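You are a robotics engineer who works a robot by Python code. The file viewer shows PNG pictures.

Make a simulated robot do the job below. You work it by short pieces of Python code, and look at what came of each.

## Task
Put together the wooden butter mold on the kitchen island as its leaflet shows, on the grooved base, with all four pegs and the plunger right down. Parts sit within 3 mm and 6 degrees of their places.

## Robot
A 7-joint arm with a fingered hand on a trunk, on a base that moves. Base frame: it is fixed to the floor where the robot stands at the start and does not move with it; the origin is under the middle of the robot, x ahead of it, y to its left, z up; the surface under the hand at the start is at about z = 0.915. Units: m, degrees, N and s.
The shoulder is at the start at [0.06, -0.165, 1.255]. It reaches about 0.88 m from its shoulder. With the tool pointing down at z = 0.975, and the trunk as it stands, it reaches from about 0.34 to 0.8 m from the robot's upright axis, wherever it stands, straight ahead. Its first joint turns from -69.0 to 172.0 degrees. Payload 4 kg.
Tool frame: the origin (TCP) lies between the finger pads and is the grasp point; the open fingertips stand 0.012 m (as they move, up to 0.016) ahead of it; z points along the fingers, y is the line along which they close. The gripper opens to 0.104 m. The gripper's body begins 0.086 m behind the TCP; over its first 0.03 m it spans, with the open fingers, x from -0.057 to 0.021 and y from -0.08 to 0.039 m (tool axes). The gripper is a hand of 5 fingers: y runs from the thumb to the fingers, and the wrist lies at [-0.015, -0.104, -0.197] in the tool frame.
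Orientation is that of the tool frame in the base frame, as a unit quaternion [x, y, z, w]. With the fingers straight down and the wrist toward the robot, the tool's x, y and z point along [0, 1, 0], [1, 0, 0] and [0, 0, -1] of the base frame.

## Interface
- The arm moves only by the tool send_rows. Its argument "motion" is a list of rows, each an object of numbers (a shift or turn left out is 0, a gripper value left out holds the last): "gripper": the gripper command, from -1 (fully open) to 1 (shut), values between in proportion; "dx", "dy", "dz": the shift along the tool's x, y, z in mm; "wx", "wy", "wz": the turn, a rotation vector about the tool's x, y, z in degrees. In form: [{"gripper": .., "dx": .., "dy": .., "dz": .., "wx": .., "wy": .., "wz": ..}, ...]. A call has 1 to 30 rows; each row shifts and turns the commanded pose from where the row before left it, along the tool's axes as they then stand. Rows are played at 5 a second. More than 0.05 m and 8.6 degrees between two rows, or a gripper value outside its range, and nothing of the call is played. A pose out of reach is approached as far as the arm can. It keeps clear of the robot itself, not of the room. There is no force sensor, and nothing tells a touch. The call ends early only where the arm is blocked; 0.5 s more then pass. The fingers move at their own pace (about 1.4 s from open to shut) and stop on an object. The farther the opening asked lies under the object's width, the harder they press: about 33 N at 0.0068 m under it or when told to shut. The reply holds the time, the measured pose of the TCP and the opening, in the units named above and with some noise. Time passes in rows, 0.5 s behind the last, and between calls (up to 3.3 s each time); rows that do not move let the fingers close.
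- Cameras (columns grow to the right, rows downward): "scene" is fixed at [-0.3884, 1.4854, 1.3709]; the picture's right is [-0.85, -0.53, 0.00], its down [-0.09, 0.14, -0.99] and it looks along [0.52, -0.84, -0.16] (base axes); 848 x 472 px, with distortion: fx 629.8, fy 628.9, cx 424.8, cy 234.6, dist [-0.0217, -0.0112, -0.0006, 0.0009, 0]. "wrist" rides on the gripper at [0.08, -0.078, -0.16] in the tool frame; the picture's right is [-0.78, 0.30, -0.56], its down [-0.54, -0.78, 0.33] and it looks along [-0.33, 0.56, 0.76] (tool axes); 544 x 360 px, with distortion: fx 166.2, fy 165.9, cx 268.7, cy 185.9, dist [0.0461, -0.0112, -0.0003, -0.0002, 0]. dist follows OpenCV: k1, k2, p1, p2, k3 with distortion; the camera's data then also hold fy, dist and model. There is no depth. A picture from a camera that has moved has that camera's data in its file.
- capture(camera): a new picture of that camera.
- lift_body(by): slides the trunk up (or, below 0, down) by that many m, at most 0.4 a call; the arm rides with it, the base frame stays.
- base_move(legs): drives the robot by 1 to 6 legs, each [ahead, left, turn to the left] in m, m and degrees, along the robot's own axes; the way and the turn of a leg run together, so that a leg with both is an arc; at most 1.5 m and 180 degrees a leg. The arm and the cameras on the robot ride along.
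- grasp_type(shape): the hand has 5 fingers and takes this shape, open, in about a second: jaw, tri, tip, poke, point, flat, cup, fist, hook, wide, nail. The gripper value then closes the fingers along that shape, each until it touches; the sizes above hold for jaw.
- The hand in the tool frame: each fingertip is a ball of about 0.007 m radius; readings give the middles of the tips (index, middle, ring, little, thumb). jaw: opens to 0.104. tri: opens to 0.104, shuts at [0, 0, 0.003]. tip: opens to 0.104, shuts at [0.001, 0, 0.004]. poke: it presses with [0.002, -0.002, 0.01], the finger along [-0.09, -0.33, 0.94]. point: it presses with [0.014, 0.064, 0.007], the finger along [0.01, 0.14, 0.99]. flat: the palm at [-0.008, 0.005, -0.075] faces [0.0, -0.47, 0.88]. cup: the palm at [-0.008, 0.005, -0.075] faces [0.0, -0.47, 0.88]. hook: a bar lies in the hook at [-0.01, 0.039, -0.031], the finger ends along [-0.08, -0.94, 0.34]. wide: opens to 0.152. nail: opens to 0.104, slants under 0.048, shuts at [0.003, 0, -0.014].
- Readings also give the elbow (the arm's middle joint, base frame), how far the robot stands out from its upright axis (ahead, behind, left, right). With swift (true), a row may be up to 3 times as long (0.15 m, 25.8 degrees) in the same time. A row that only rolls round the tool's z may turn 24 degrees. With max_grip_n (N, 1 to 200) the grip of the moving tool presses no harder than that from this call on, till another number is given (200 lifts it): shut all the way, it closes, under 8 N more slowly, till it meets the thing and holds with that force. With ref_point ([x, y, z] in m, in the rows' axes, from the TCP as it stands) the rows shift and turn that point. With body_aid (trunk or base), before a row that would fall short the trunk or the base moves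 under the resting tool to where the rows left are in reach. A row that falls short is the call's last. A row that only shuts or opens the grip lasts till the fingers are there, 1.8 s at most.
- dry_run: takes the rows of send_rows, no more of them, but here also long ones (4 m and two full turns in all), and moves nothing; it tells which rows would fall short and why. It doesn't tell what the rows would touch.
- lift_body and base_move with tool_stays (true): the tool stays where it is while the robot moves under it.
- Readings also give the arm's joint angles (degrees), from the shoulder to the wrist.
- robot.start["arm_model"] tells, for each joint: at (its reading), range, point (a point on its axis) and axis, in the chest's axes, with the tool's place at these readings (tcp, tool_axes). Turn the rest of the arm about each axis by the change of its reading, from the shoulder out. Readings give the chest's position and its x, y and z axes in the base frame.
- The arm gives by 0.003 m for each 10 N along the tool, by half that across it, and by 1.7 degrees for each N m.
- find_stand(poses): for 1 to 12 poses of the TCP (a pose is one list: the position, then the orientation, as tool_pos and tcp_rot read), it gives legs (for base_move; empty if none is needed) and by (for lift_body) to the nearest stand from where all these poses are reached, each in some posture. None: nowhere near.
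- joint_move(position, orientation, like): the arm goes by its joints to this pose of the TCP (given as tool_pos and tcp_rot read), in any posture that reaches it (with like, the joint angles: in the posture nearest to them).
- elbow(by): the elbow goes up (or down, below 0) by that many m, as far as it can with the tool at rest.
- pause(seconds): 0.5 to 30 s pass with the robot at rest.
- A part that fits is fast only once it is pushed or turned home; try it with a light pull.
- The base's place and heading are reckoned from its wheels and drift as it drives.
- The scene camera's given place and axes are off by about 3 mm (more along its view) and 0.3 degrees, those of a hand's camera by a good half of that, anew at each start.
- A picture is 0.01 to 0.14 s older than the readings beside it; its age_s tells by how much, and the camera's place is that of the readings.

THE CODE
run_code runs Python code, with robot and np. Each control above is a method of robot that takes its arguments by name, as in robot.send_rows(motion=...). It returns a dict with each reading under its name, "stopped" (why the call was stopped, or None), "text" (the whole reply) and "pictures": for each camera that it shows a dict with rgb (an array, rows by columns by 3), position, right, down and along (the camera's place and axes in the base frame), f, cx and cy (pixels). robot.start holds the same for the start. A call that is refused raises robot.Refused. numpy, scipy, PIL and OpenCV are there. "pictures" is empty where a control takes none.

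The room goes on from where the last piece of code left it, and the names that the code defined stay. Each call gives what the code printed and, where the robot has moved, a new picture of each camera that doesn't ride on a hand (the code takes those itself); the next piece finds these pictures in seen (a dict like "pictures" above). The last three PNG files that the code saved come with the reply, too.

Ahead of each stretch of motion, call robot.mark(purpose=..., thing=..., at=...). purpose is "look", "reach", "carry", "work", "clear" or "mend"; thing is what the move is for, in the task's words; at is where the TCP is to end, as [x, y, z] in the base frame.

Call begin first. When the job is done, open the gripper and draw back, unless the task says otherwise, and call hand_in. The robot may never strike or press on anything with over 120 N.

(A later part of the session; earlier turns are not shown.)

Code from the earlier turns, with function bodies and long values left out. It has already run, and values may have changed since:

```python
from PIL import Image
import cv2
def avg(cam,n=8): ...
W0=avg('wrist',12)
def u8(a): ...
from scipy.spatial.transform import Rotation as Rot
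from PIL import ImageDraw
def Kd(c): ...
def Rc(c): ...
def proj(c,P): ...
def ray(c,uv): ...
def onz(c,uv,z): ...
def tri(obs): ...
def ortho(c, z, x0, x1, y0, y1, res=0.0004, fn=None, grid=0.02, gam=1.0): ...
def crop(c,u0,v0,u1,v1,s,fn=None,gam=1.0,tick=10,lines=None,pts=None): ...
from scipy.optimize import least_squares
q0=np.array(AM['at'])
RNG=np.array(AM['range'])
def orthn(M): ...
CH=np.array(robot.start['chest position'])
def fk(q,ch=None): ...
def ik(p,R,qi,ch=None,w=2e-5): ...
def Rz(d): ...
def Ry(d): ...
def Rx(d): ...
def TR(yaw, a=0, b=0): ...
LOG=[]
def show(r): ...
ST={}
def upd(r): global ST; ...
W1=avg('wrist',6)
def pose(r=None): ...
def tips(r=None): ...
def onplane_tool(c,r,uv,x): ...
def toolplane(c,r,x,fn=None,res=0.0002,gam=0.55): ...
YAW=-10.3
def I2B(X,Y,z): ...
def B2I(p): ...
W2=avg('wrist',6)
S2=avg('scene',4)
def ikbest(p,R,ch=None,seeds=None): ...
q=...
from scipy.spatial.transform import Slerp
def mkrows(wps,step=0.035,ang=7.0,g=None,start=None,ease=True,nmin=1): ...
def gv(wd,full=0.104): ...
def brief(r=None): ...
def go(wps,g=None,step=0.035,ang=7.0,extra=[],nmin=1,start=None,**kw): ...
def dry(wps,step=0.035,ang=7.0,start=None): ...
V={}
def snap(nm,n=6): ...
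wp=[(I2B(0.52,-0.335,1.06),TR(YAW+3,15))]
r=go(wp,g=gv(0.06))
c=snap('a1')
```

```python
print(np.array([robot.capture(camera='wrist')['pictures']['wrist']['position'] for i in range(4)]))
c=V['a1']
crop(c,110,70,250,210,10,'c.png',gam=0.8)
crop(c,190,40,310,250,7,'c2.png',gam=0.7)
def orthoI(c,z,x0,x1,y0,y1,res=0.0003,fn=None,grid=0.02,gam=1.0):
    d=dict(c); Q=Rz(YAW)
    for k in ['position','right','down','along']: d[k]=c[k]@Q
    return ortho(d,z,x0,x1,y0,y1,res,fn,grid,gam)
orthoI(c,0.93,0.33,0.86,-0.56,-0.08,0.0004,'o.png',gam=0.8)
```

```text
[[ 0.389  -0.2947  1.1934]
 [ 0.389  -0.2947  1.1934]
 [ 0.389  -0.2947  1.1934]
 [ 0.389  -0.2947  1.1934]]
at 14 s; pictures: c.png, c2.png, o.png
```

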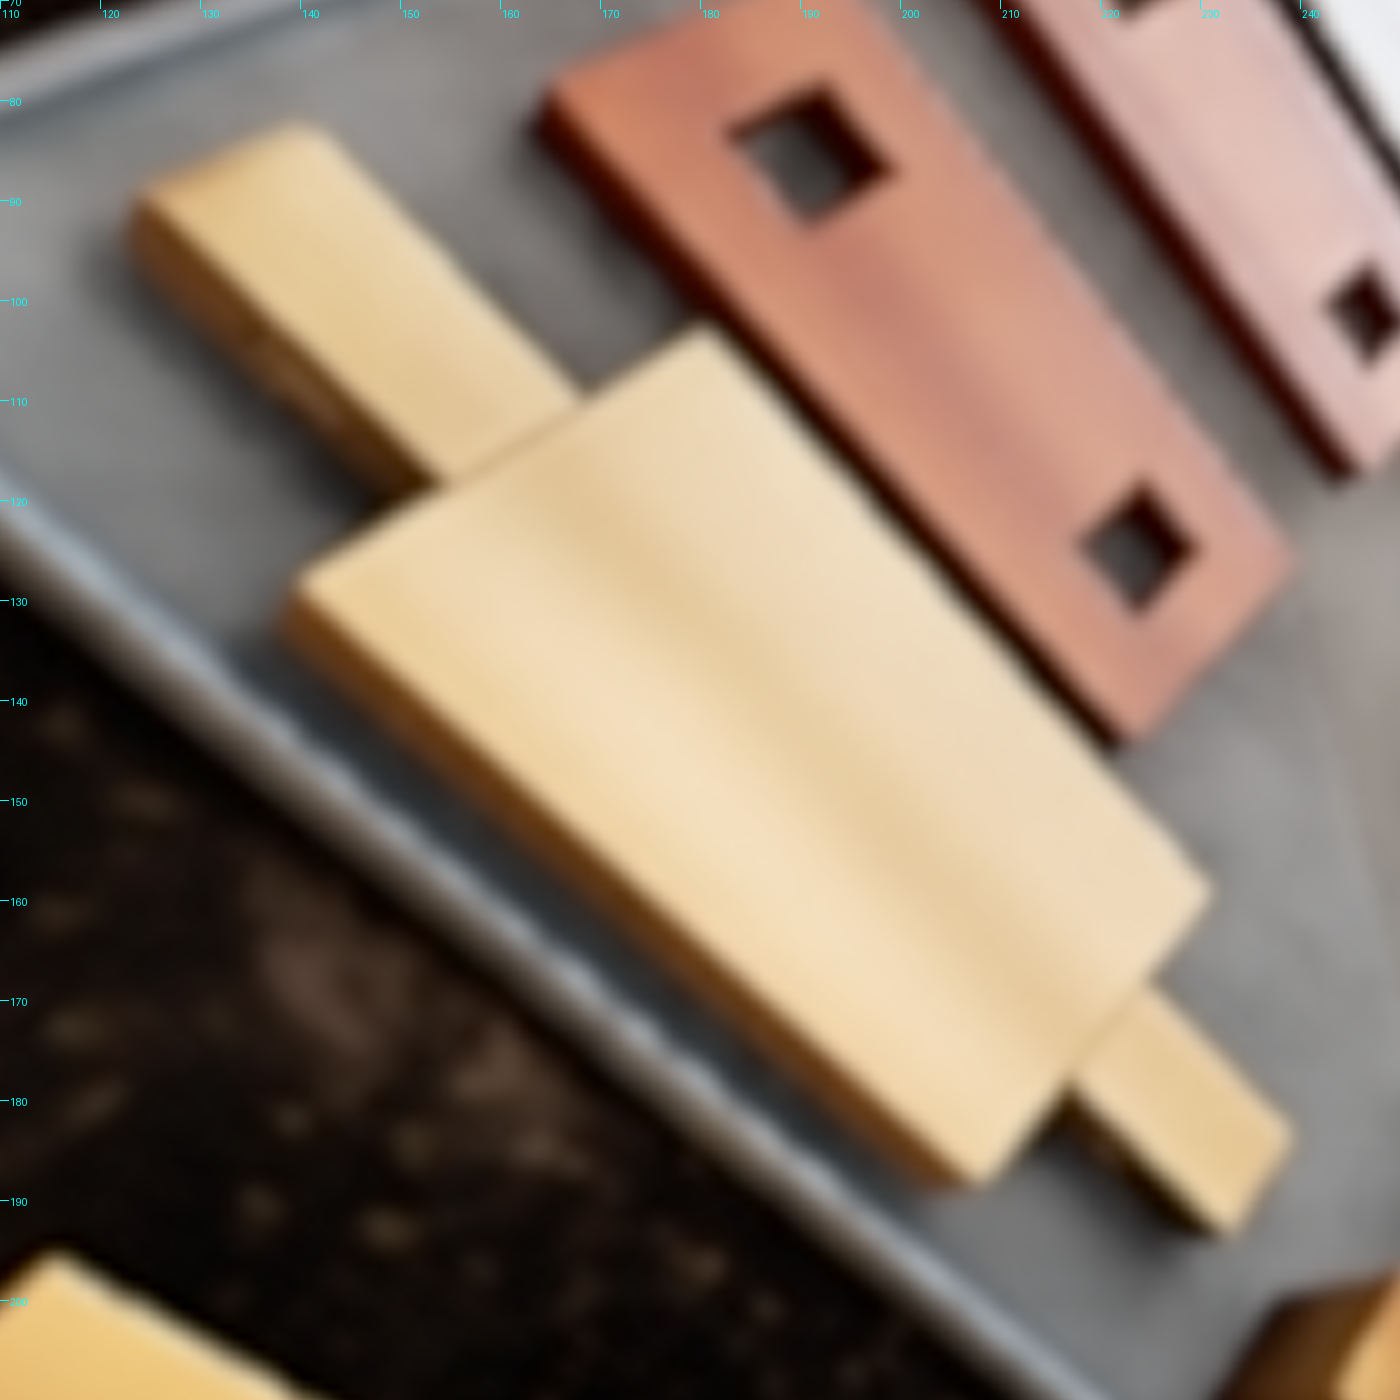

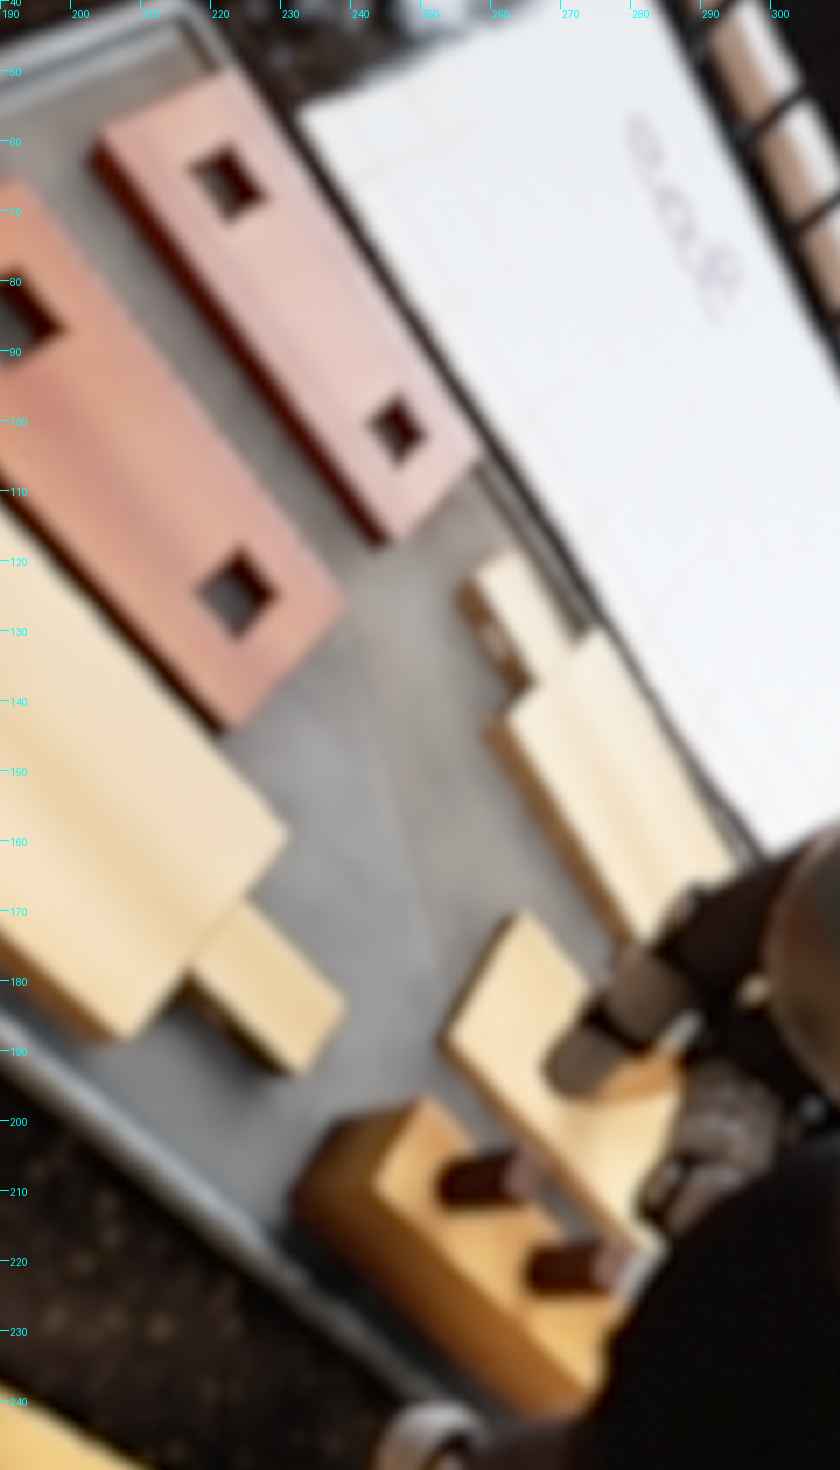

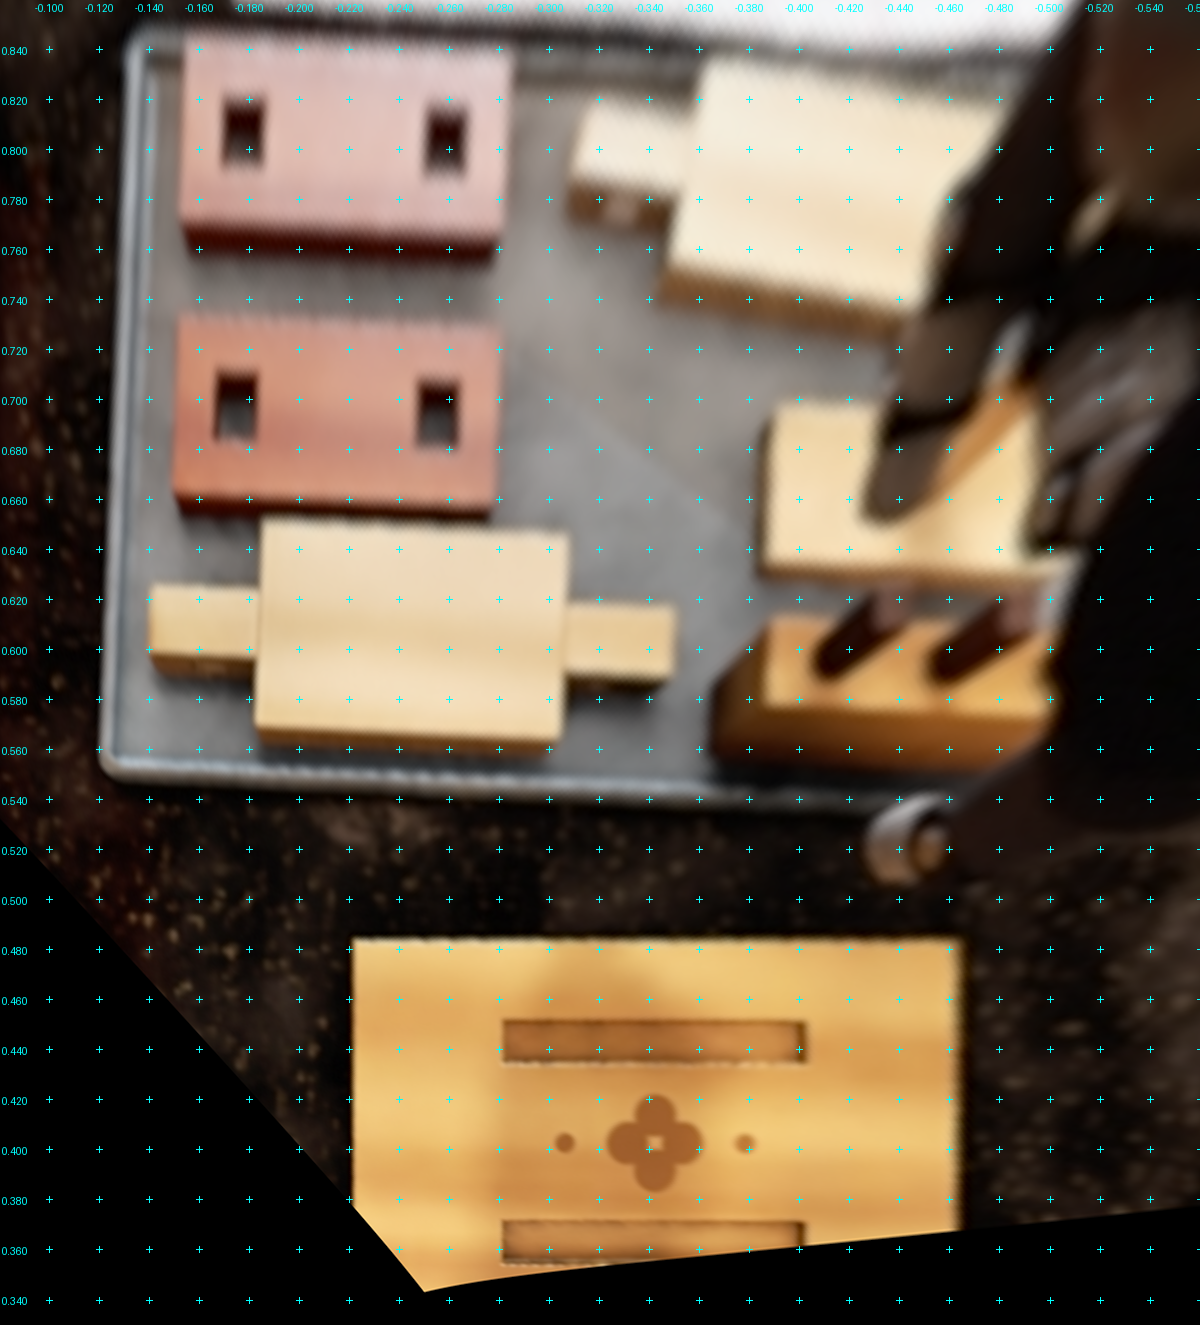

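```python
from scipy.ndimage import map_coordinates
QI=Rz(YAW)
def rv(v): return Rot.from_rotvec(np.radians(v)).as_matrix()
def camI(c,he=None,dv=None):
    # camera in the island frame, with hand-eye correction he (mm, deg; tool axes) and view correction dv (mm, deg; about TCP)
    d=dict(c); M=Rc(c); pos=np.array(c['position'],float)
    if 'st' in c:
        p,R=pose(c['st'])
        if he is not None:
            pos=pos+R@np.array(he[:3])/1000; M=M@(R@rv(he[3:6])@R.T).T
        if dv is not None:
            D=rv(dv[3:6]); pos=p+D@(pos-p)+np.array(dv[:3])/1000; M=M@D.T
    d['position']=pos@QI; M=M@QI; d['right'],d['down'],d['along']=M
    return d
def poly(pts,closed=True):
    pts=np.array(pts,float); n=len(pts)
    return [(pts[i],pts[(i+1)%n]) for i in range(n if closed else n-1)]
def rect(cx,cy,a,b,z): return poly([(cx-a/2,cy-b/2,z),(cx+a/2,cy-b/2,z),(cx+a/2,cy+b/2,z),(cx-a/2,cy+b/2,z)])
def xf(segs,p,R): return [(R@a+p,R@b+p) for a,b in segs]
def findedges(c,segs,rad=2.5,sp=2.0,minc=6,mask=None,trim=2.0):
    out=[]; img=c['rgb']; ts=np.arange(-rad-1,rad+1.01,0.25)
    for i,(a,b) in enumerate(segs):
        ua,ub=proj(c,a),proj(c,b); Lp=np.linalg.norm(ua-ub)
        if ua[0]<-999 or ub[0]<-999 or Lp<2*trim+1: continue
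        n=int(min(25,max(1,(Lp-2*trim)/sp)))
        T=(trim+(np.arange(n)+0.5)/n*(Lp-2*trim))/Lp
        P=a+T[:,None]*(b-a); U=proj(c,P); D=proj(c,P+1e-3*(b-a))-U; D/=np.linalg.norm(D,axis=1)[:,None]
        for t,u,dd in zip(T,U,D):
            if not(4<u[0]<img.shape[1]-5 and 4<u[1]<img.shape[0]-5): continue
            if mask is not None and mask[int(u[1]),int(u[0])]: continue
            nn=np.array([-dd[1],dd[0]])
            S=u+ts[None,:,None]*nn+np.array([-0.7,0,0.7])[:,None,None]*dd
            pr=np.stack([map_coordinates(c['spl'][k],[S[...,1],S[...,0]],order=3,prefilter=False).mean(0) for k in range(3)],-1)
            g=np.linalg.norm(pr[4:]-pr[:-4],axis=1); tt=ts[2:-2]
            loc=[k for k in range(1,len(g)-1) if g[k]>=g[k-1] and g[k]>g[k+1] and g[k]>minc]
            if not loc: continue
            k=max(loc,key=lambda k:g[k]*np.exp(-0.5*(tt[k]/rad)**2))
            off=tt[k]+0.25*0.5*(g[k-1]-g[k+1])/(g[k-1]-2*g[k]+g[k+1])
            l0=pr[max(0,k+2-6)].mean(); l1=pr[min(len(pr)-1,k+2+6)].mean()
            out.append((i,t,*(u+off*nn),*nn,(l1-l0)/(l1+l0+10),g[k]))
    return np.array(out).reshape(-1,8)
from scipy.ndimage import spline_filter
def prep(c):
    if 'spl' not in c: c['spl']=[spline_filter(c['rgb'][...,k].astype(float)) for k in range(3)]
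    return c
def eres(c,segs,E,bias=0):
    A=np.array([s[0] for s in segs]); B=np.array([s[1] for s in segs]); i=E[:,0].astype(int)
    U=proj(c,A[i]+E[:,1:2]*(B[i]-A[i]))
    return ((U-E[:,2:4])*E[:,4:6]).sum(1)-bias*E[:,6]
HM=np.zeros((360,544),np.uint8)
cv2.fillPoly(HM,[np.int32([(544,240),(470,225),(420,218),(370,180),(330,152),(305,152),(290,142),(262,180),(262,200),(274,215),(262,238),(236,238),(230,285),(245,288),(290,272),(322,255),(335,290),(360,315),(365,360),(544,360)])],1)
class Par:
    def __init__(s): s.v={}; s.sig={}; s.mu={}
    def add(s,k,v,sig): s.v[k]=np.atleast_1d(np.array(v,float)); s.mu[k]=s.v[k].copy(); s.sig[k]=np.broadcast_to(np.array(sig,float),s.v[k].shape).copy()
    def __getitem__(s,k): return s.v[k]
PP=Par()
PP.add('he',[0]*6,[2,2,2,.2,.2,.2]); PP.add('bias',[0],[0.5])
def fit(views,free,rads=(3,2,1.3),sig=0.35,verbose=True):
    # views: dict name -> (segment function of PP, mask)
    for nm in views:
        prep(V[nm])
        if 'dv_'+nm not in PP.v: PP.add('dv_'+nm,[0]*6,[.3,.3,.3,.06,.06,.06])
    keys=list(free)
    def setx(x):
        o=0
        for k in keys: n=len(PP.v[k]); PP.v[k]=x[o:o+n].copy(); o+=n
    mu=np.concatenate([PP.mu[k] for k in keys]); sg=np.concatenate([PP.sig[k] for k in keys])
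    for rad in rads:
        Es={nm:findedges(cam(nm),f(),rad=rad,mask=m) for nm,(f,m) in views.items()}
        def F(x):
            setx(x); rs=[]
            for nm,(f,m) in views.items():
                if len(Es[nm]):
                    e=eres(cam(nm),f(),Es[nm],PP['bias'][0])/sig
                    rs.append(np.sign(e)*np.sqrt(np.log1p(e*e))*0.7)
            return np.concatenate(rs+[(x-mu)/sg])
        r=least_squares(F,np.concatenate([PP.v[k] for k in keys]),x_scale=sg,max_nfev=25,diff_step=None)
        setx(r.x)
    sd=np.sqrt(np.diag(np.linalg.inv(r.jac.T@r.jac))); o=0
    if verbose:
        for nm,(f,m) in views.items():
            e=eres(cam(nm),f(),Es[nm],PP['bias'][0]); print(nm,len(e),'med|e|',np.median(abs(e)).round(2))
        for k in keys:
            n=len(PP.v[k])
            if not k.startswith('dv_') or verbose>1: print(k,PP.v[k].round(2),'+-',sd[o:o+n].round(2))
            o+=n
    return Es
def cam(nm): return camI(V[nm],PP['he'],PP.v.get('dv_'+nm))
# models in mm -> m
def M_(segs): return [(a/1000,b/1000) for a,b in segs]
PP.add('base',[403,-342,929,0],[10,10,10,3]); PP.add('baseD',[162,242,17,121,80],[5,5,3,5,5])
def m_base(grooves=(0,1)):
    x,y,z,w=PP['base']; a,b,gw,gl,gs=PP['baseD']
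    s=rect(0,0,a,b,0)
    for k in grooves: s+=rect((k-.5)*gs,0,gw,gl,0)
    return M_(xf(s,np.array([x,y,z]),Rz(w)))
PP.add('sideD',[82,121,28,43,1.0],[5,5,3,5,1]); PP.add('zs',[930],[10]); PP.add('ze',[928],[10])
PP.add('s1',[608,-245,-2.5],[10,10,5]); PP.add('s2',[785,-415,-9],[15,15,5])
def m_sideflat(k):
    x,y,w=PP[k]; W,L,tw,tl,dz=PP['sideD']
    s=[]
    for sg in (1,-1):
        s+=poly([(-W/2,sg*L/2,0),(-tw/2,sg*L/2,0)],False)+poly([(W/2,sg*L/2,0),(tw/2,sg*L/2,0)],False)
        s+=poly([(-tw/2,sg*L/2,-dz),(-tw/2,sg*(L/2+tl),-dz),(tw/2,sg*(L/2+tl),-dz),(tw/2,sg*L/2,-dz)],False)
        s+=poly([(sg*W/2,-L/2,0),(sg*W/2,L/2,0)],False)
    return M_(xf(s,np.array([x,y,PP['zs'][0]]),Rz(w)))
PP.add('endD',[73,129,28,16.5,80,0],[5,5,3,3,5,3]); PP.add('e1',[695,-215,-2],[10,10,5]); PP.add('e2',[807,-218,-2.5],[15,15,5])
def m_endflat(k):
    x,y,w=PP[k]; W,L,mh,mw,ms,off=PP['endD']
    s=rect(0,0,W,L,0)+rect(off,ms/2,mh,mw,0)+rect(off,-ms/2,mh,mw,0)
    return M_(xf(s,np.array([x,y,PP['ze'][0]]),Rz(w)))
allf=lambda: m_base()+m_sideflat('s1')+m_sideflat('s2')+m_endflat('e1')+m_endflat('e2')
VW={'w0':(allf,HM),'a1':(allf,HM)}
Es=fit(VW,['he','bias','base','baseD','sideD','zs','ze','s1','s2','endD','e1','e2','dv_w0','dv_a1'],rads=(3,2,1.3),verbose=2)
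crop(cam('a1'),100,40,310,250,7,'c.png',gam=0.8,lines=allf())
crop(cam('w0'),120,90,310,310,6,'c2.png',gam=0.8,lines=allf())
```

```text
w0 365 med|e| 0.11
a1 500 med|e| 0.05
he [ 0.18 -1.29 -3.1   0.01 -0.32  0.24] +- [1.79 1.82 1.65 0.11 0.12 0.16]
bias [0.84] +- [0.1]
base [ 4.0215e+02 -3.4090e+02  9.3546e+02 -3.7000e-01] +- [1.91 1.69 1.82 0.18]
baseD [158.5  238.38  17.75 121.71  79.78] +- [0.64 0.89 0.14 0.53 0.29]
sideD [ 79.5  119.09  25.84  43.02  -0.12] +- [0.74 1.02 0.38 0.45 0.27]
zs [938.59] +- [2.61]
ze [937.41] +- [2.78]
s1 [ 603.35 -244.75   -2.59] +- [2.23 1.85 0.21]
s2 [ 777.43 -413.1   -10.81] +- [3.3  2.35 0.87]
endD [ 69.97 126.3   28.42  18.39  79.59  -0.19] +- [0.73 1.09 0.72 0.45 0.76 0.32]
e1 [ 691.12 -215.83   -2.39] +- [2.82 1.95 0.3 ]
e2 [ 799.14 -219.28   -2.43] +- [3.57 2.04 0.41]
dv_w0 [ 0.   -0.34  0.05 -0.05 -0.03 -0.05] +- [0.28 0.28 0.29 0.06 0.05 0.05]
dv_a1 [ 0.01  0.34 -0.08  0.03  0.03  0.02] +- [0.28 0.28 0.29 0.06 0.05 0.05]
at 14 s; pictures: c.png, c2.png
```

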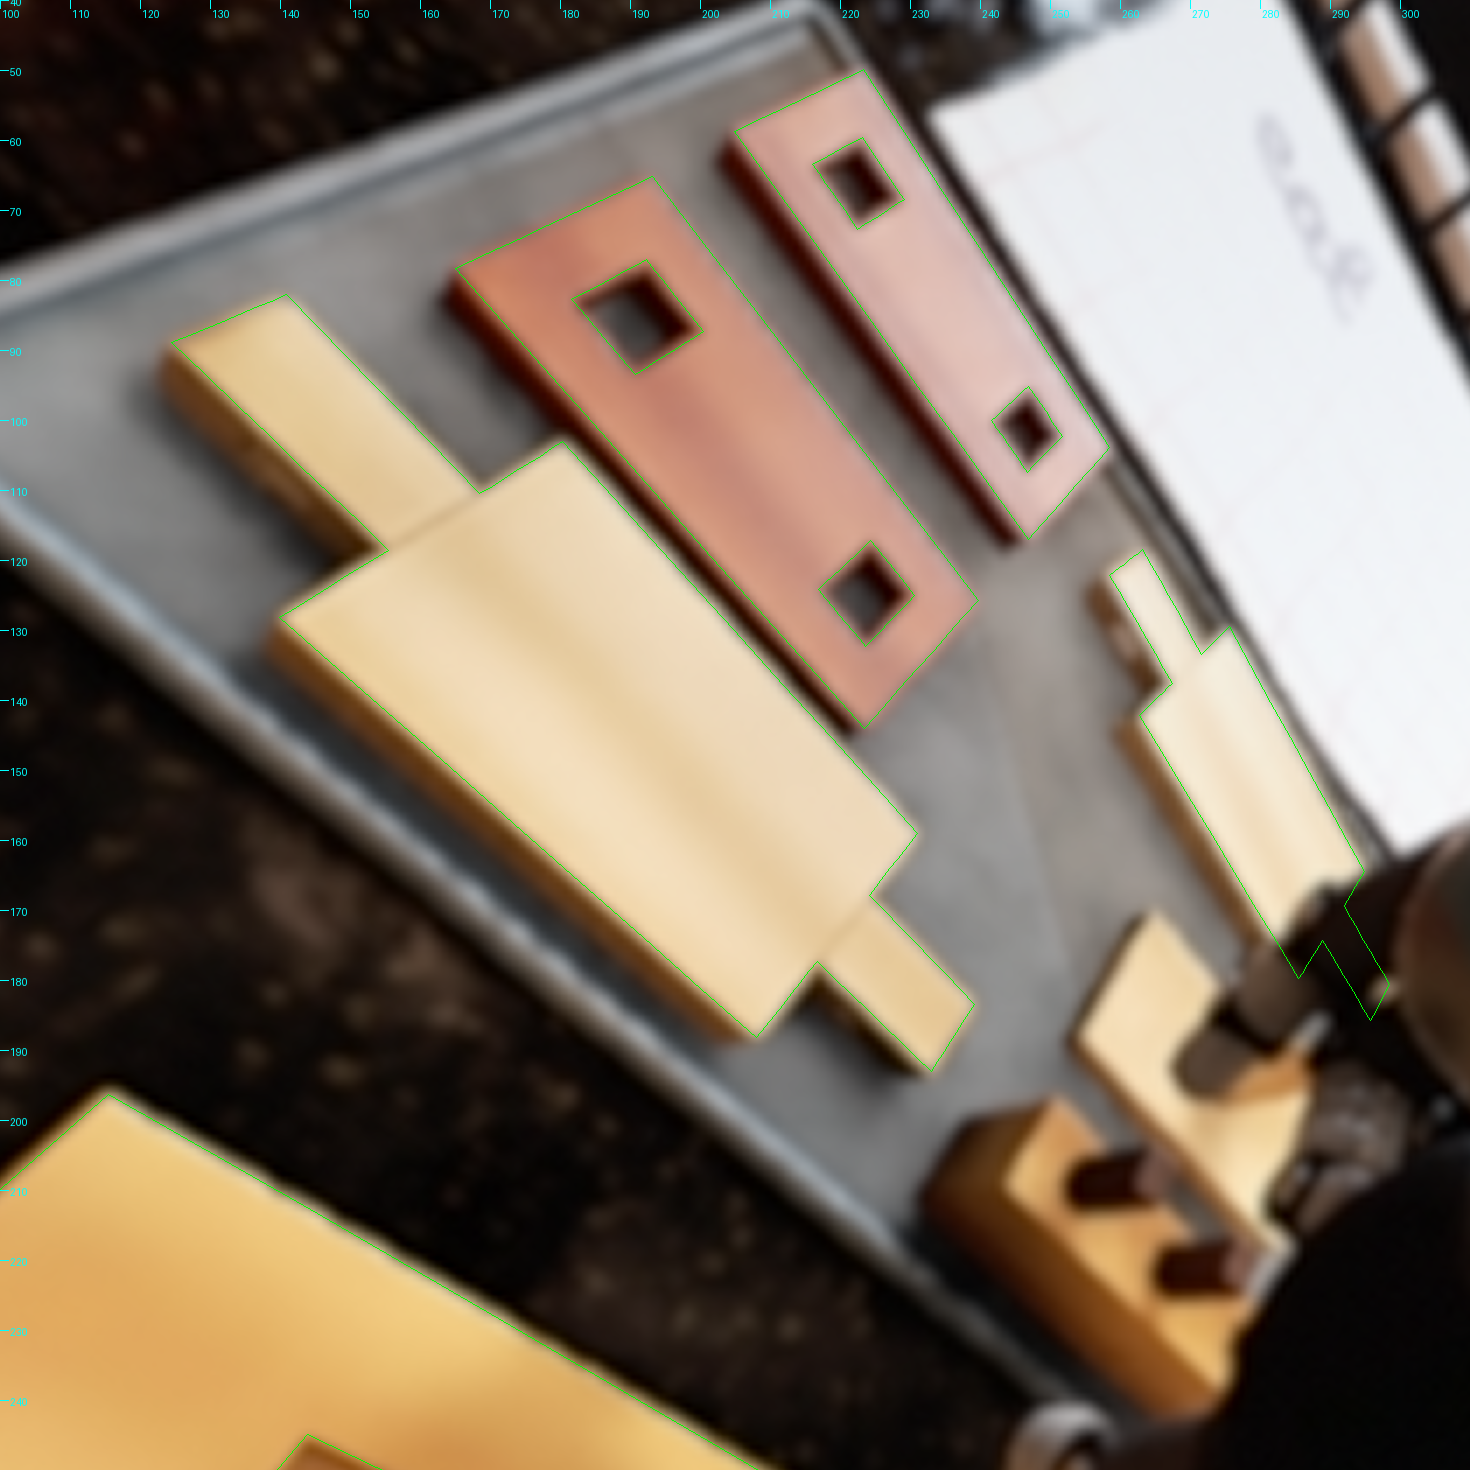

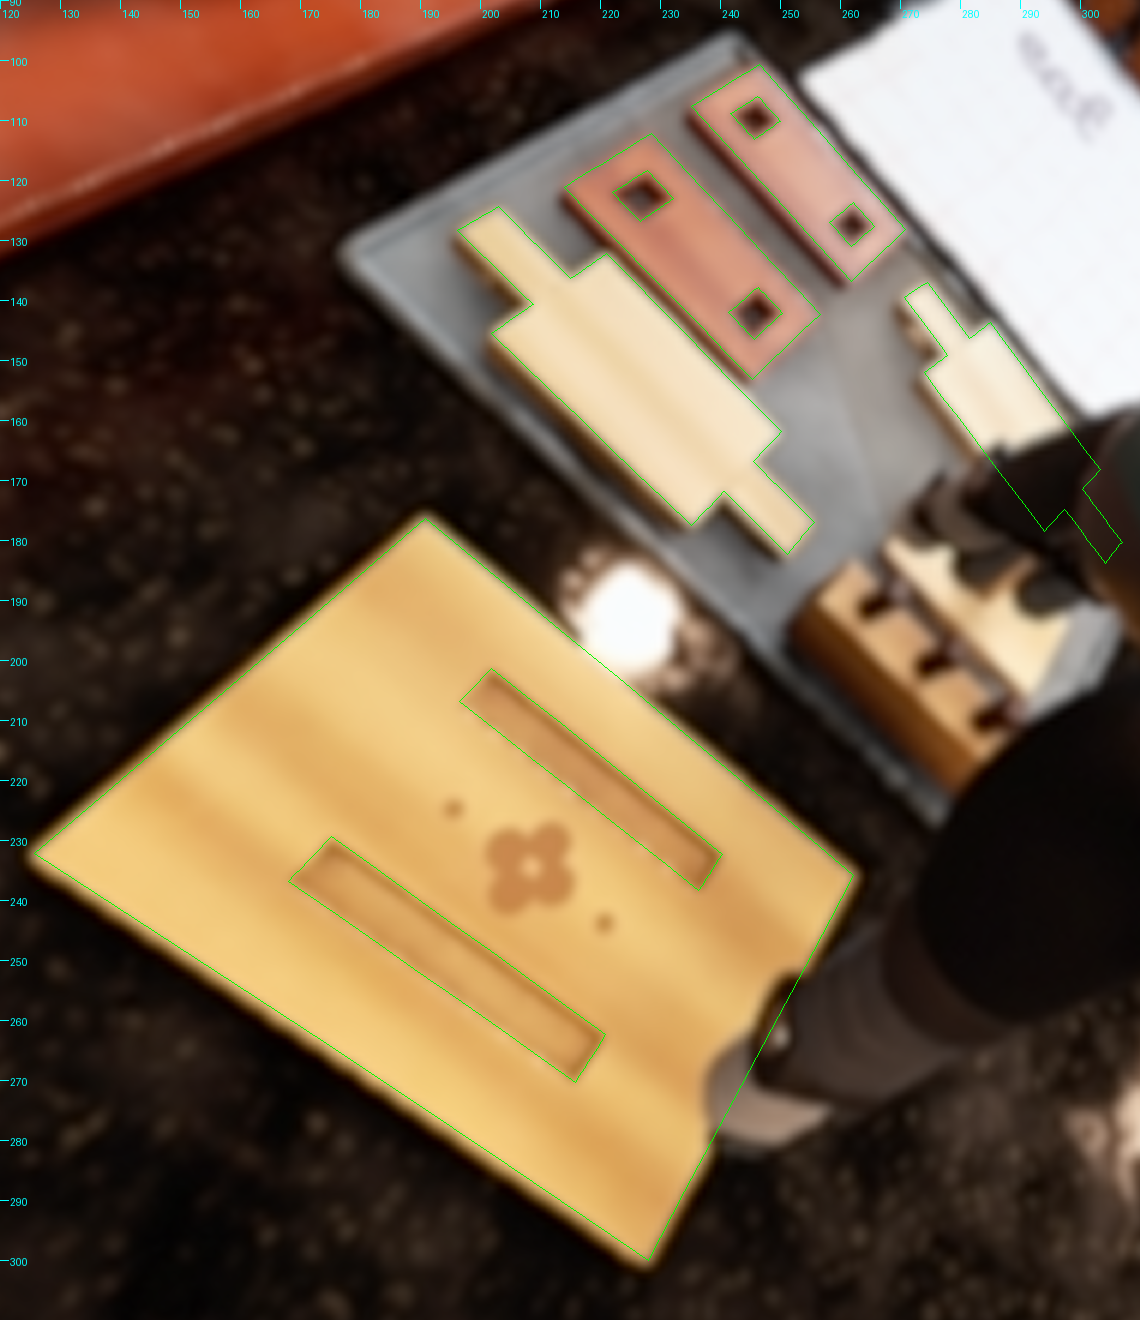

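```python
PP.add('zt',[922],[10])
def m_sidenear(k):
    x,y,w=PP[k]; W,L,tw,tl,dz=PP['sideD']; h=PP['zt'][0]-PP['zs'][0]
    return M_(xf([(np.array([-W/2,-L/2,h]),np.array([-W/2,L/2,h]))],np.array([x,y,PP['zs'][0]]),Rz(w)))
def m_endnear(k):
    x,y,w=PP[k]; W,L=PP['endD'][:2]; h=PP['zt'][0]-PP['ze'][0]
    return M_(xf([(np.array([-W/2,-L/2,h]),np.array([-W/2,L/2,h]))],np.array([x,y,PP['ze'][0]]),Rz(w)))
for f in [lambda:m_sidenear('s1'),lambda:m_sidenear('s2'),lambda:m_endnear('e2')]:
    PP.v['zt'][:]=923
    fit({'a1':(f,HM)},['zt'])
a,w=cam('a1'),cam('w0')
for nm,ua,uw in [('rack top near-left',(243,209.5),(256,189.5)),('rack top far-left',(250.5,196.5),(262,183)),('peg1 top',(265,208),(269,187)),('peg1 foot',(254.5,209),(264.5,191)),('peg2 top',(277.5,220.5),(279,196.5)),('plunger near-left',(253.5,188),(267,180.5))]:
    print(nm,tri([(a,ua),(w,uw)]))
print(onz(a,(231,210.5),0.923))
```

```text
a1 25 med|e| 0.08
zt [923.37] +- [0.36]
a1 12 med|e| 0.07
zt [921.36] +- [0.51]
a1 25 med|e| 0.04
zt [923.12] +- [0.29]
rack top near-left (array([ 0.55601624, -0.36299135,  0.97072061]), [array([ 0.08, -0.05]), array([-0.05,  0.03])])
rack top far-left (array([ 0.5888413 , -0.36732291,  0.96721039]), [array([ 0.19, -0.13]), array([-0.12,  0.09])])
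peg1 top (array([ 0.56741552, -0.38018631,  1.00339997]), [array([ 0.03, -0.02]), array([-0.02,  0.01])])
peg1 foot (array([ 0.57312524, -0.38619264,  0.96897929]), [array([ 0.01, -0.01]), array([-0.01,  0.01])])
peg2 top (array([ 0.5665454 , -0.41811379,  1.00386711]), [array([ 0.08, -0.06]), array([-0.05,  0.04])])
plunger near-left (array([ 0.62973209, -0.382706  ,  0.93986037]), [array([ 0.53, -0.37]), array([-0.35,  0.27])])
[ 0.56302648 -0.36953352  0.923     ]
at 14 s; pictures: none, as the robot has not moved
```

```python
def TI(yaw,a=0,b=0): return TR(YAW+yaw,a,b)
def IB(p): return QI@np.asarray(p,float)
TIPC=np.array([0,-0.001,0.0035])
x,y,w=PP['s1']; pin=np.array([x,y,0])/1000+Rz(w)@np.array([0,-0.093,0]); pin[2]=0.9325
R=TI(w,38); tcp=IB(pin)-R@TIPC
robot.mark(purpose='reach',thing='first side of the butter mold',at=tcp.tolist())
wp=[(tcp+IB([0,0.012,0.04]),R)]
dry(wp)
r=go(wp,g=gv(0.05)); print(r['fingertips'])
c=snap('a2')
VW['a2']=(allf,HM)
Es=fit(VW,['he','bias','base','baseD','sideD','zs','ze','s1','s2','endD','e1','e2','dv_w0','dv_a1','dv_a2'],rads=(3,2,1.3),verbose=2)
crop(cam('a2'),0,0,400,360,4,'c.png',gam=0.8,lines=allf(),pts=B2I(tips()),tick=20)
```

```text
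5 every row is in reach
fingertips at the last pose, as now bent (base frame): [[0.57, -0.436, 0.973], [0.535, -0.403, 1.019], [0.53, -0.41, 1.035], [0.528, -0.415, 1.047], [0.497, -0.419, 0.974]]
t 16.0 stop None I [ 0.6013 -0.3226  0.9769] w 0.0494 q [-56. 131.  20. 106.  44. -63.  76.] chest 1.2538
  rows 5 err mm [1.  1.  1.6] deg [0.13 0.24 0.1 ]
[[-0.0001, 0.0324, 0.0036], [-0.0088, -0.0039, -0.0467], [-0.0249, -0.0063, -0.0554], [-0.0362, -0.0084, -0.0616], [-0.0001, -0.0339, 0.0025]]
w0 363 med|e| 0.12
a1 495 med|e| 0.07
a2 462 med|e| 0.08
he [ 0.97 -1.62 -1.94  0.05 -0.13  0.13] +- [1.41 1.79 1.27 0.08 0.08 0.12]
bias [0.86] +- [0.07]
base [ 4.0149e+02 -3.3921e+02  9.3314e+02 -3.0000e-01] +- [1.84 1.15 1.26 0.13]
baseD [158.85 238.58  17.83 121.58  79.97] +- [0.5  0.76 0.13 0.47 0.25]
sideD [ 79.41 119.34  25.65  41.36  -0.25] +- [0.35 0.51 0.15 0.18 0.14]
zs [936.88] +- [1.18]
ze [935.32] +- [1.2]
s1 [ 602.54 -242.72   -2.61] +- [1.82 1.27 0.14]
s2 [ 776.07 -410.81  -10.63] +- [2.16 1.36 0.69]
endD [ 6.9490e+01  1.2656e+02  2.8910e+01  1.8510e+01  7.9790e+01 -1.2000e-01] +- [0.36 0.49 0.3  0.16 0.33 0.17]
e1 [ 690.75 -213.49   -2.47] +- [1.89 1.33 0.19]
e2 [ 798.75 -216.84   -2.52] +- [2.04 1.37 0.3 ]
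dv_w0 [-0.04 -0.59  0.08 -0.09 -0.03 -0.07] +- [0.27 0.27 0.28 0.05 0.05 0.05]
dv_a1 [ 0.04  0.84 -0.17  0.05  0.02  0.02] +- [0.2  0.22 0.23 0.05 0.05 0.04]
dv_a2 [ 0.02 -0.26  0.07  0.03  0.03  0.02] +- [0.26 0.28 0.27 0.05 0.05 0.05]
at 16 s; pictures: scene, c.png
```

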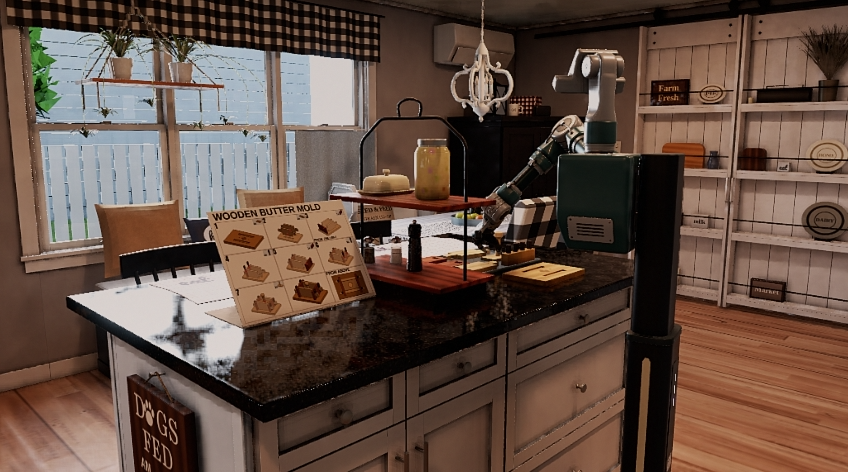

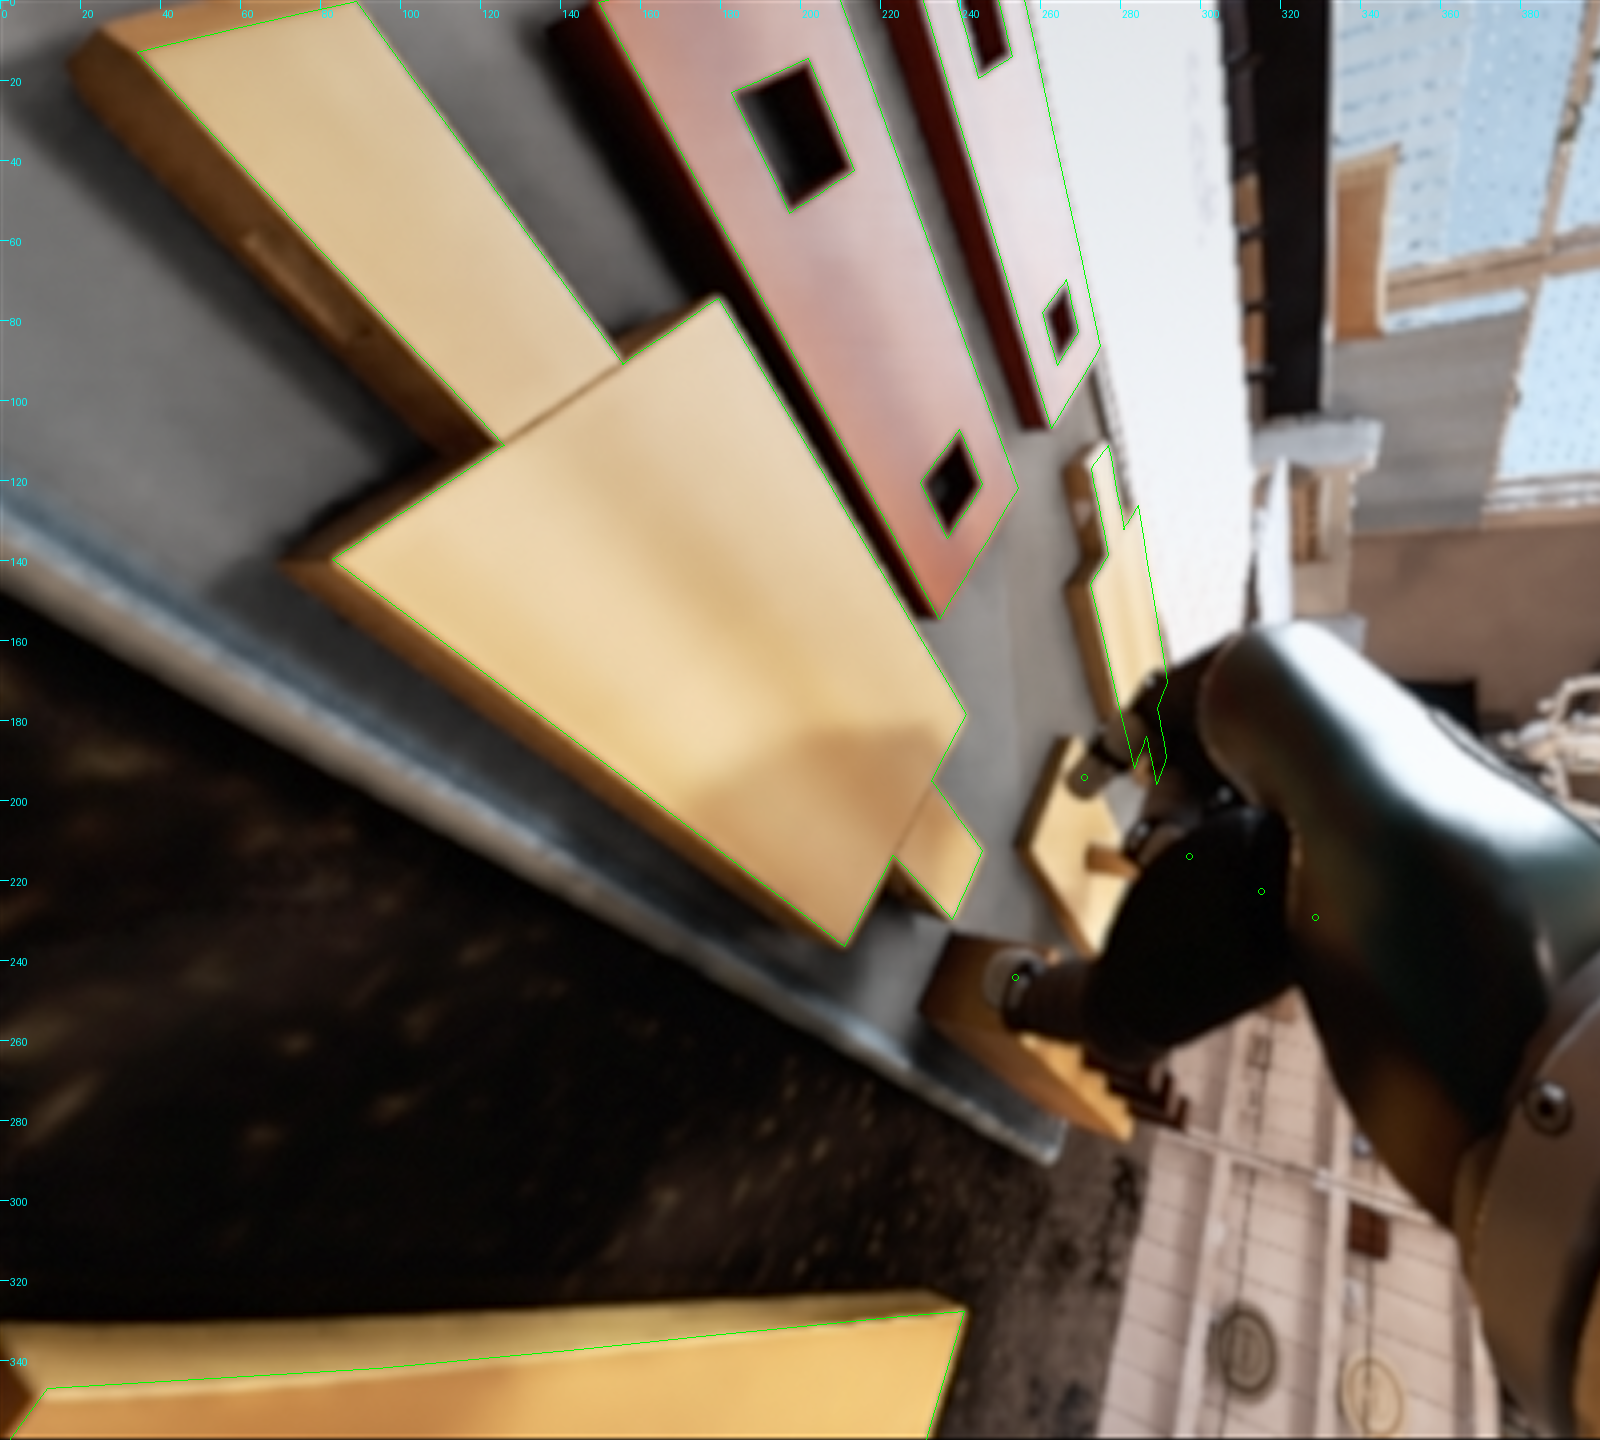

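```python
a=cam('a2')
crop(a,5,-5,135,125,10,'c.png',gam=0.6,lines=allf())
x,y,w=PP['s1']; zs=PP['zs'][0]
def toS(P): return (P*1000-np.array([x,y,zs]))@Rz(w)
def onpl(c,uv,p,n):
    v=ray(c,uv); return c['position']+v*((p-c['position'])@n/(v@n))
def planeimg(c,o,e1,e2,n1,n2,res=0.0001,fn=None,gam=0.6,grid=0.005):
    A,B=np.meshgrid(np.arange(n1[0],n1[1],res),np.arange(n2[1],n2[0],-res))
    uv=proj(c,o+A[...,None]*e1+B[...,None]*e2).astype(np.float32)
    im=Image.fromarray(u8(255*(np.clip(cv2.remap(c['rgb'].astype(np.float32),uv[...,0],uv[...,1],cv2.INTER_CUBIC),0,255)/255)**gam)); d=ImageDraw.Draw(im)
    for s in np.arange(np.ceil(n1[0]/grid)*grid,n1[1],grid):
        d.text(((s-n1[0])/res-6,0),'%d'%round(s*1000),fill=(0,255,255))
        for t in np.arange(np.ceil(n2[0]/grid)*grid,n2[1],grid):
            u,v=(s-n1[0])/res,(n2[1]-t)/res; d.line([u-2,v,u+2,v],fill=(0,255,255)); d.line([u,v-2,u,v+2],fill=(0,255,255))
    for t in np.arange(np.ceil(n2[0]/grid)*grid,n2[1],grid): d.text((0,(n2[1]-t)/res-5),'%d'%round(t*1000),fill=(0,255,255))
    if fn: im.save(fn)
    return im
o=np.array([x,y,zs])/1000+Rz(w)@np.array([-0.013,0,0])
planeimg(a,o,Rz(w)@np.array([0,1,0]),np.array([0,0,1.]),(0.05,0.115),(-0.025,0.01),res=0.00005,fn='c2.png',gam=0.5)
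```

```text
at 16 s; pictures: c.png, c2.png
```

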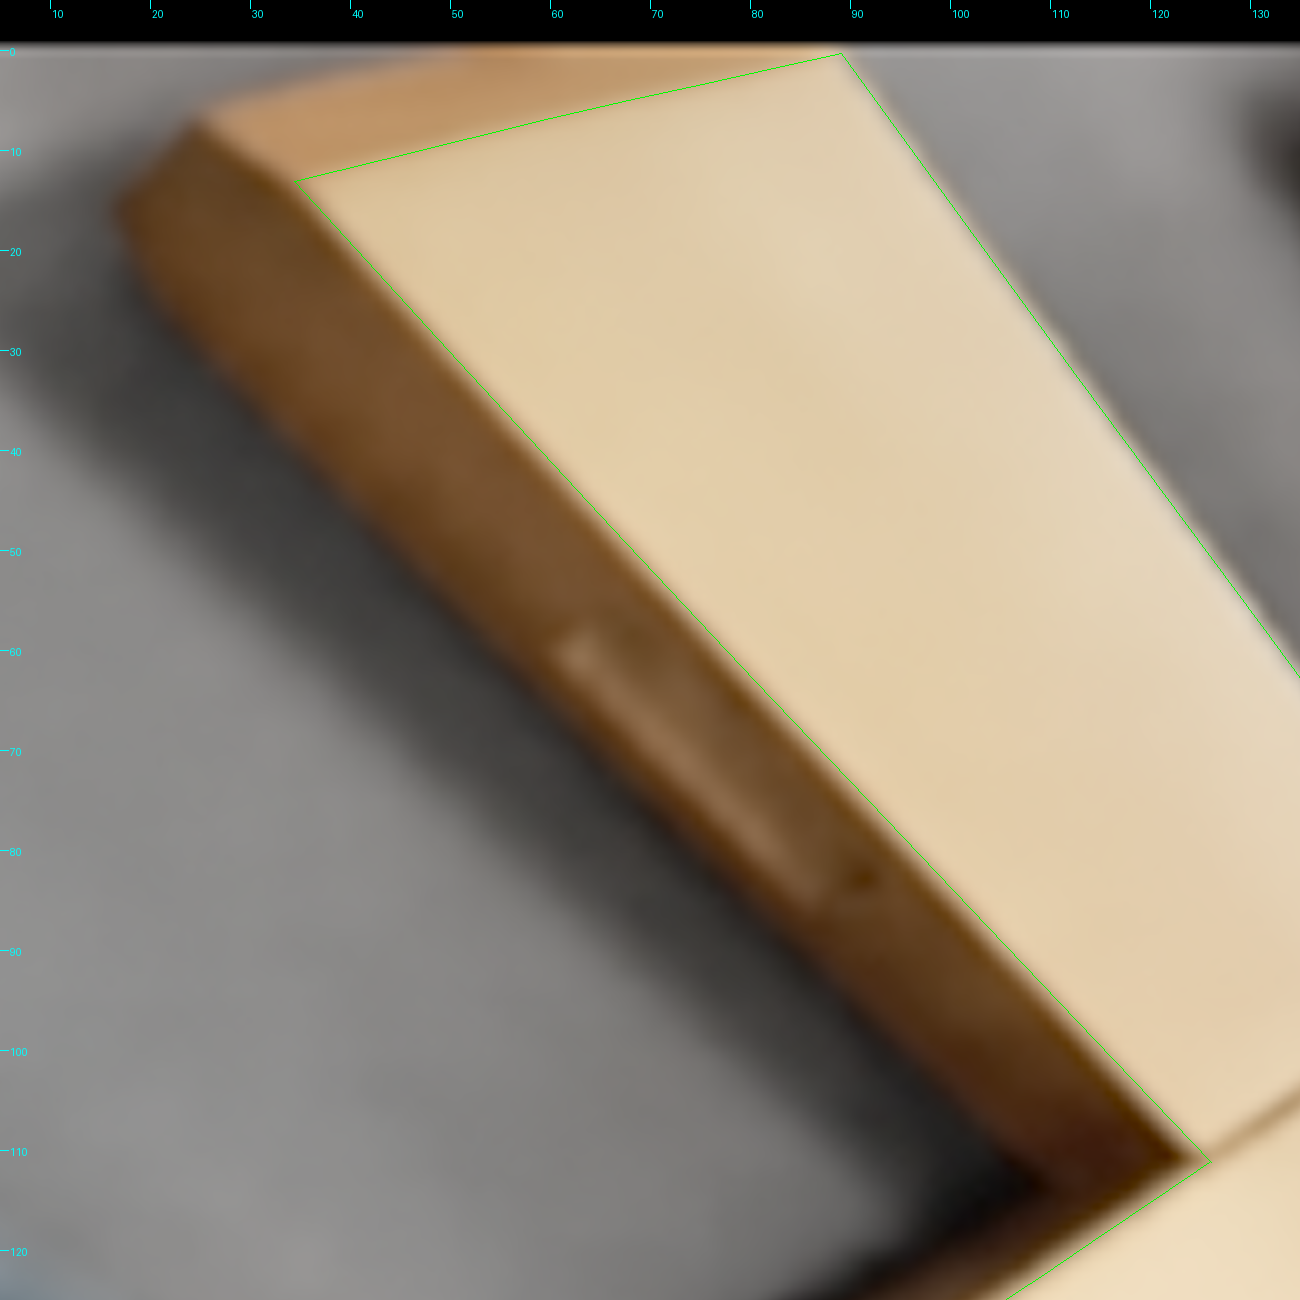

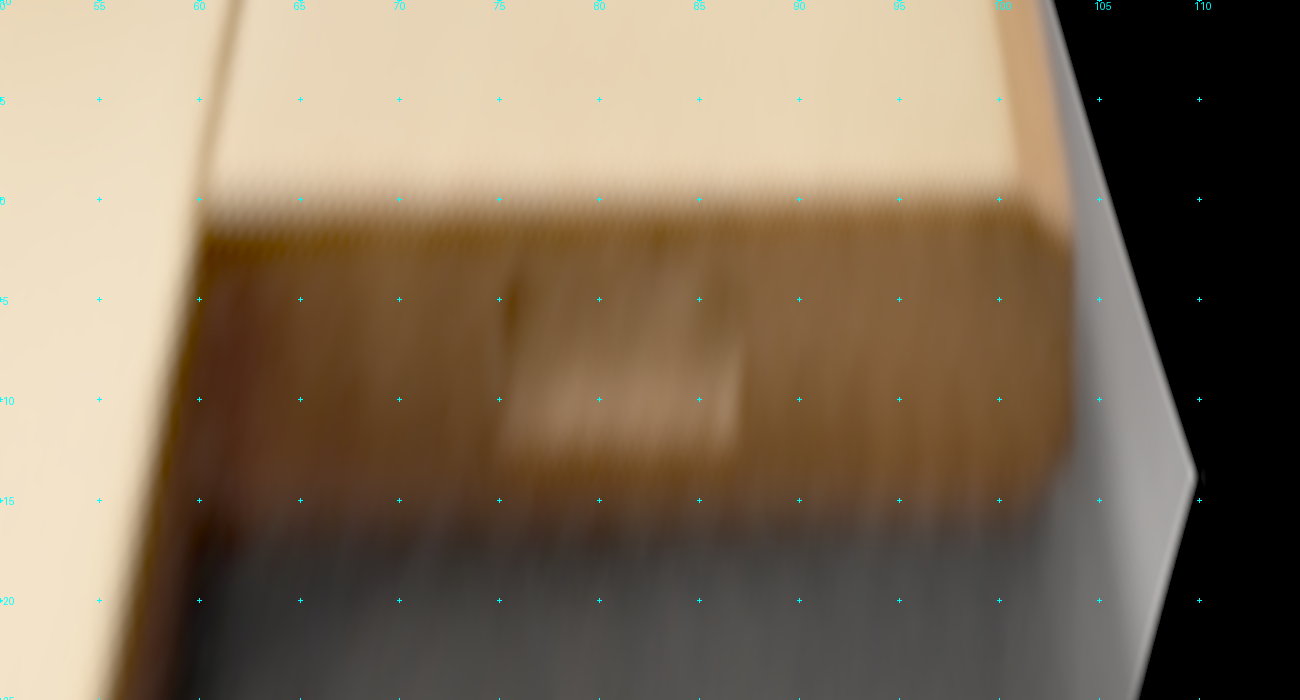

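```python
ms=[];Ms=[]
for nm in ['w0','w1','a1','a2']:
    p,R=pose(V[nm]['st']); ms.append((V[nm]['position']-p)@R); Ms.append(Rc(V[nm])@R)
print(np.round(ms,4)); CAMP=np.mean(ms,0); CAMR=orthn(np.mean(Ms,0))
def now():
    c=robot.capture(camera='wrist')['pictures']['wrist']
    R=Rc(c).T@CAMR; return c['position']-R@CAMP,R
p,R=now(); print(B2I(p),B2I(pose()[0]))
x,y,w=PP['s1']; pin=np.array([x,y,0])/1000+Rz(w)@np.array([0,-0.095,0]); pin[2]=PP['zs'][0]/1000-0.007
R=TI(w,38); tcp=IB(pin)-R@np.array([0,-0.0007,0.0035])
r=go([(tcp+IB([0,0.001,0.015]),R),(tcp,R)],step=0.016,start=now())
print(B2I(tips())[[0,4]],pin)
c=snap('a3')
crop(cam('a3'),180,150,320,290,10,'c.png',gam=0.7,lines=allf(),pts=B2I(tips()))
```

```text
[[ 0.0816 -0.0779 -0.1597]
 [ 0.0816 -0.0778 -0.1598]
 [ 0.0785 -0.0769 -0.1595]
 [ 0.0802 -0.078  -0.16  ]]
[ 0.60100656 -0.32262097  0.97733638] [ 0.60126928 -0.32259025  0.9769    ]
t 17.4 stop None I [ 0.6001 -0.3351  0.9321] w 0.0492 q [-63. 131.  21. 103.  39. -62.  80.] chest 1.2539
  rows 5 err mm [ 1.1  0.4 -0.5] deg [-0.13 -0.01  0.2 ]
[[ 0.63236244 -0.33876756  0.92933665]
 [ 0.56677188 -0.33715517  0.93060895]] [ 0.59820943 -0.33762511  0.92988078]
at 17 s; pictures: scene, c.png
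```

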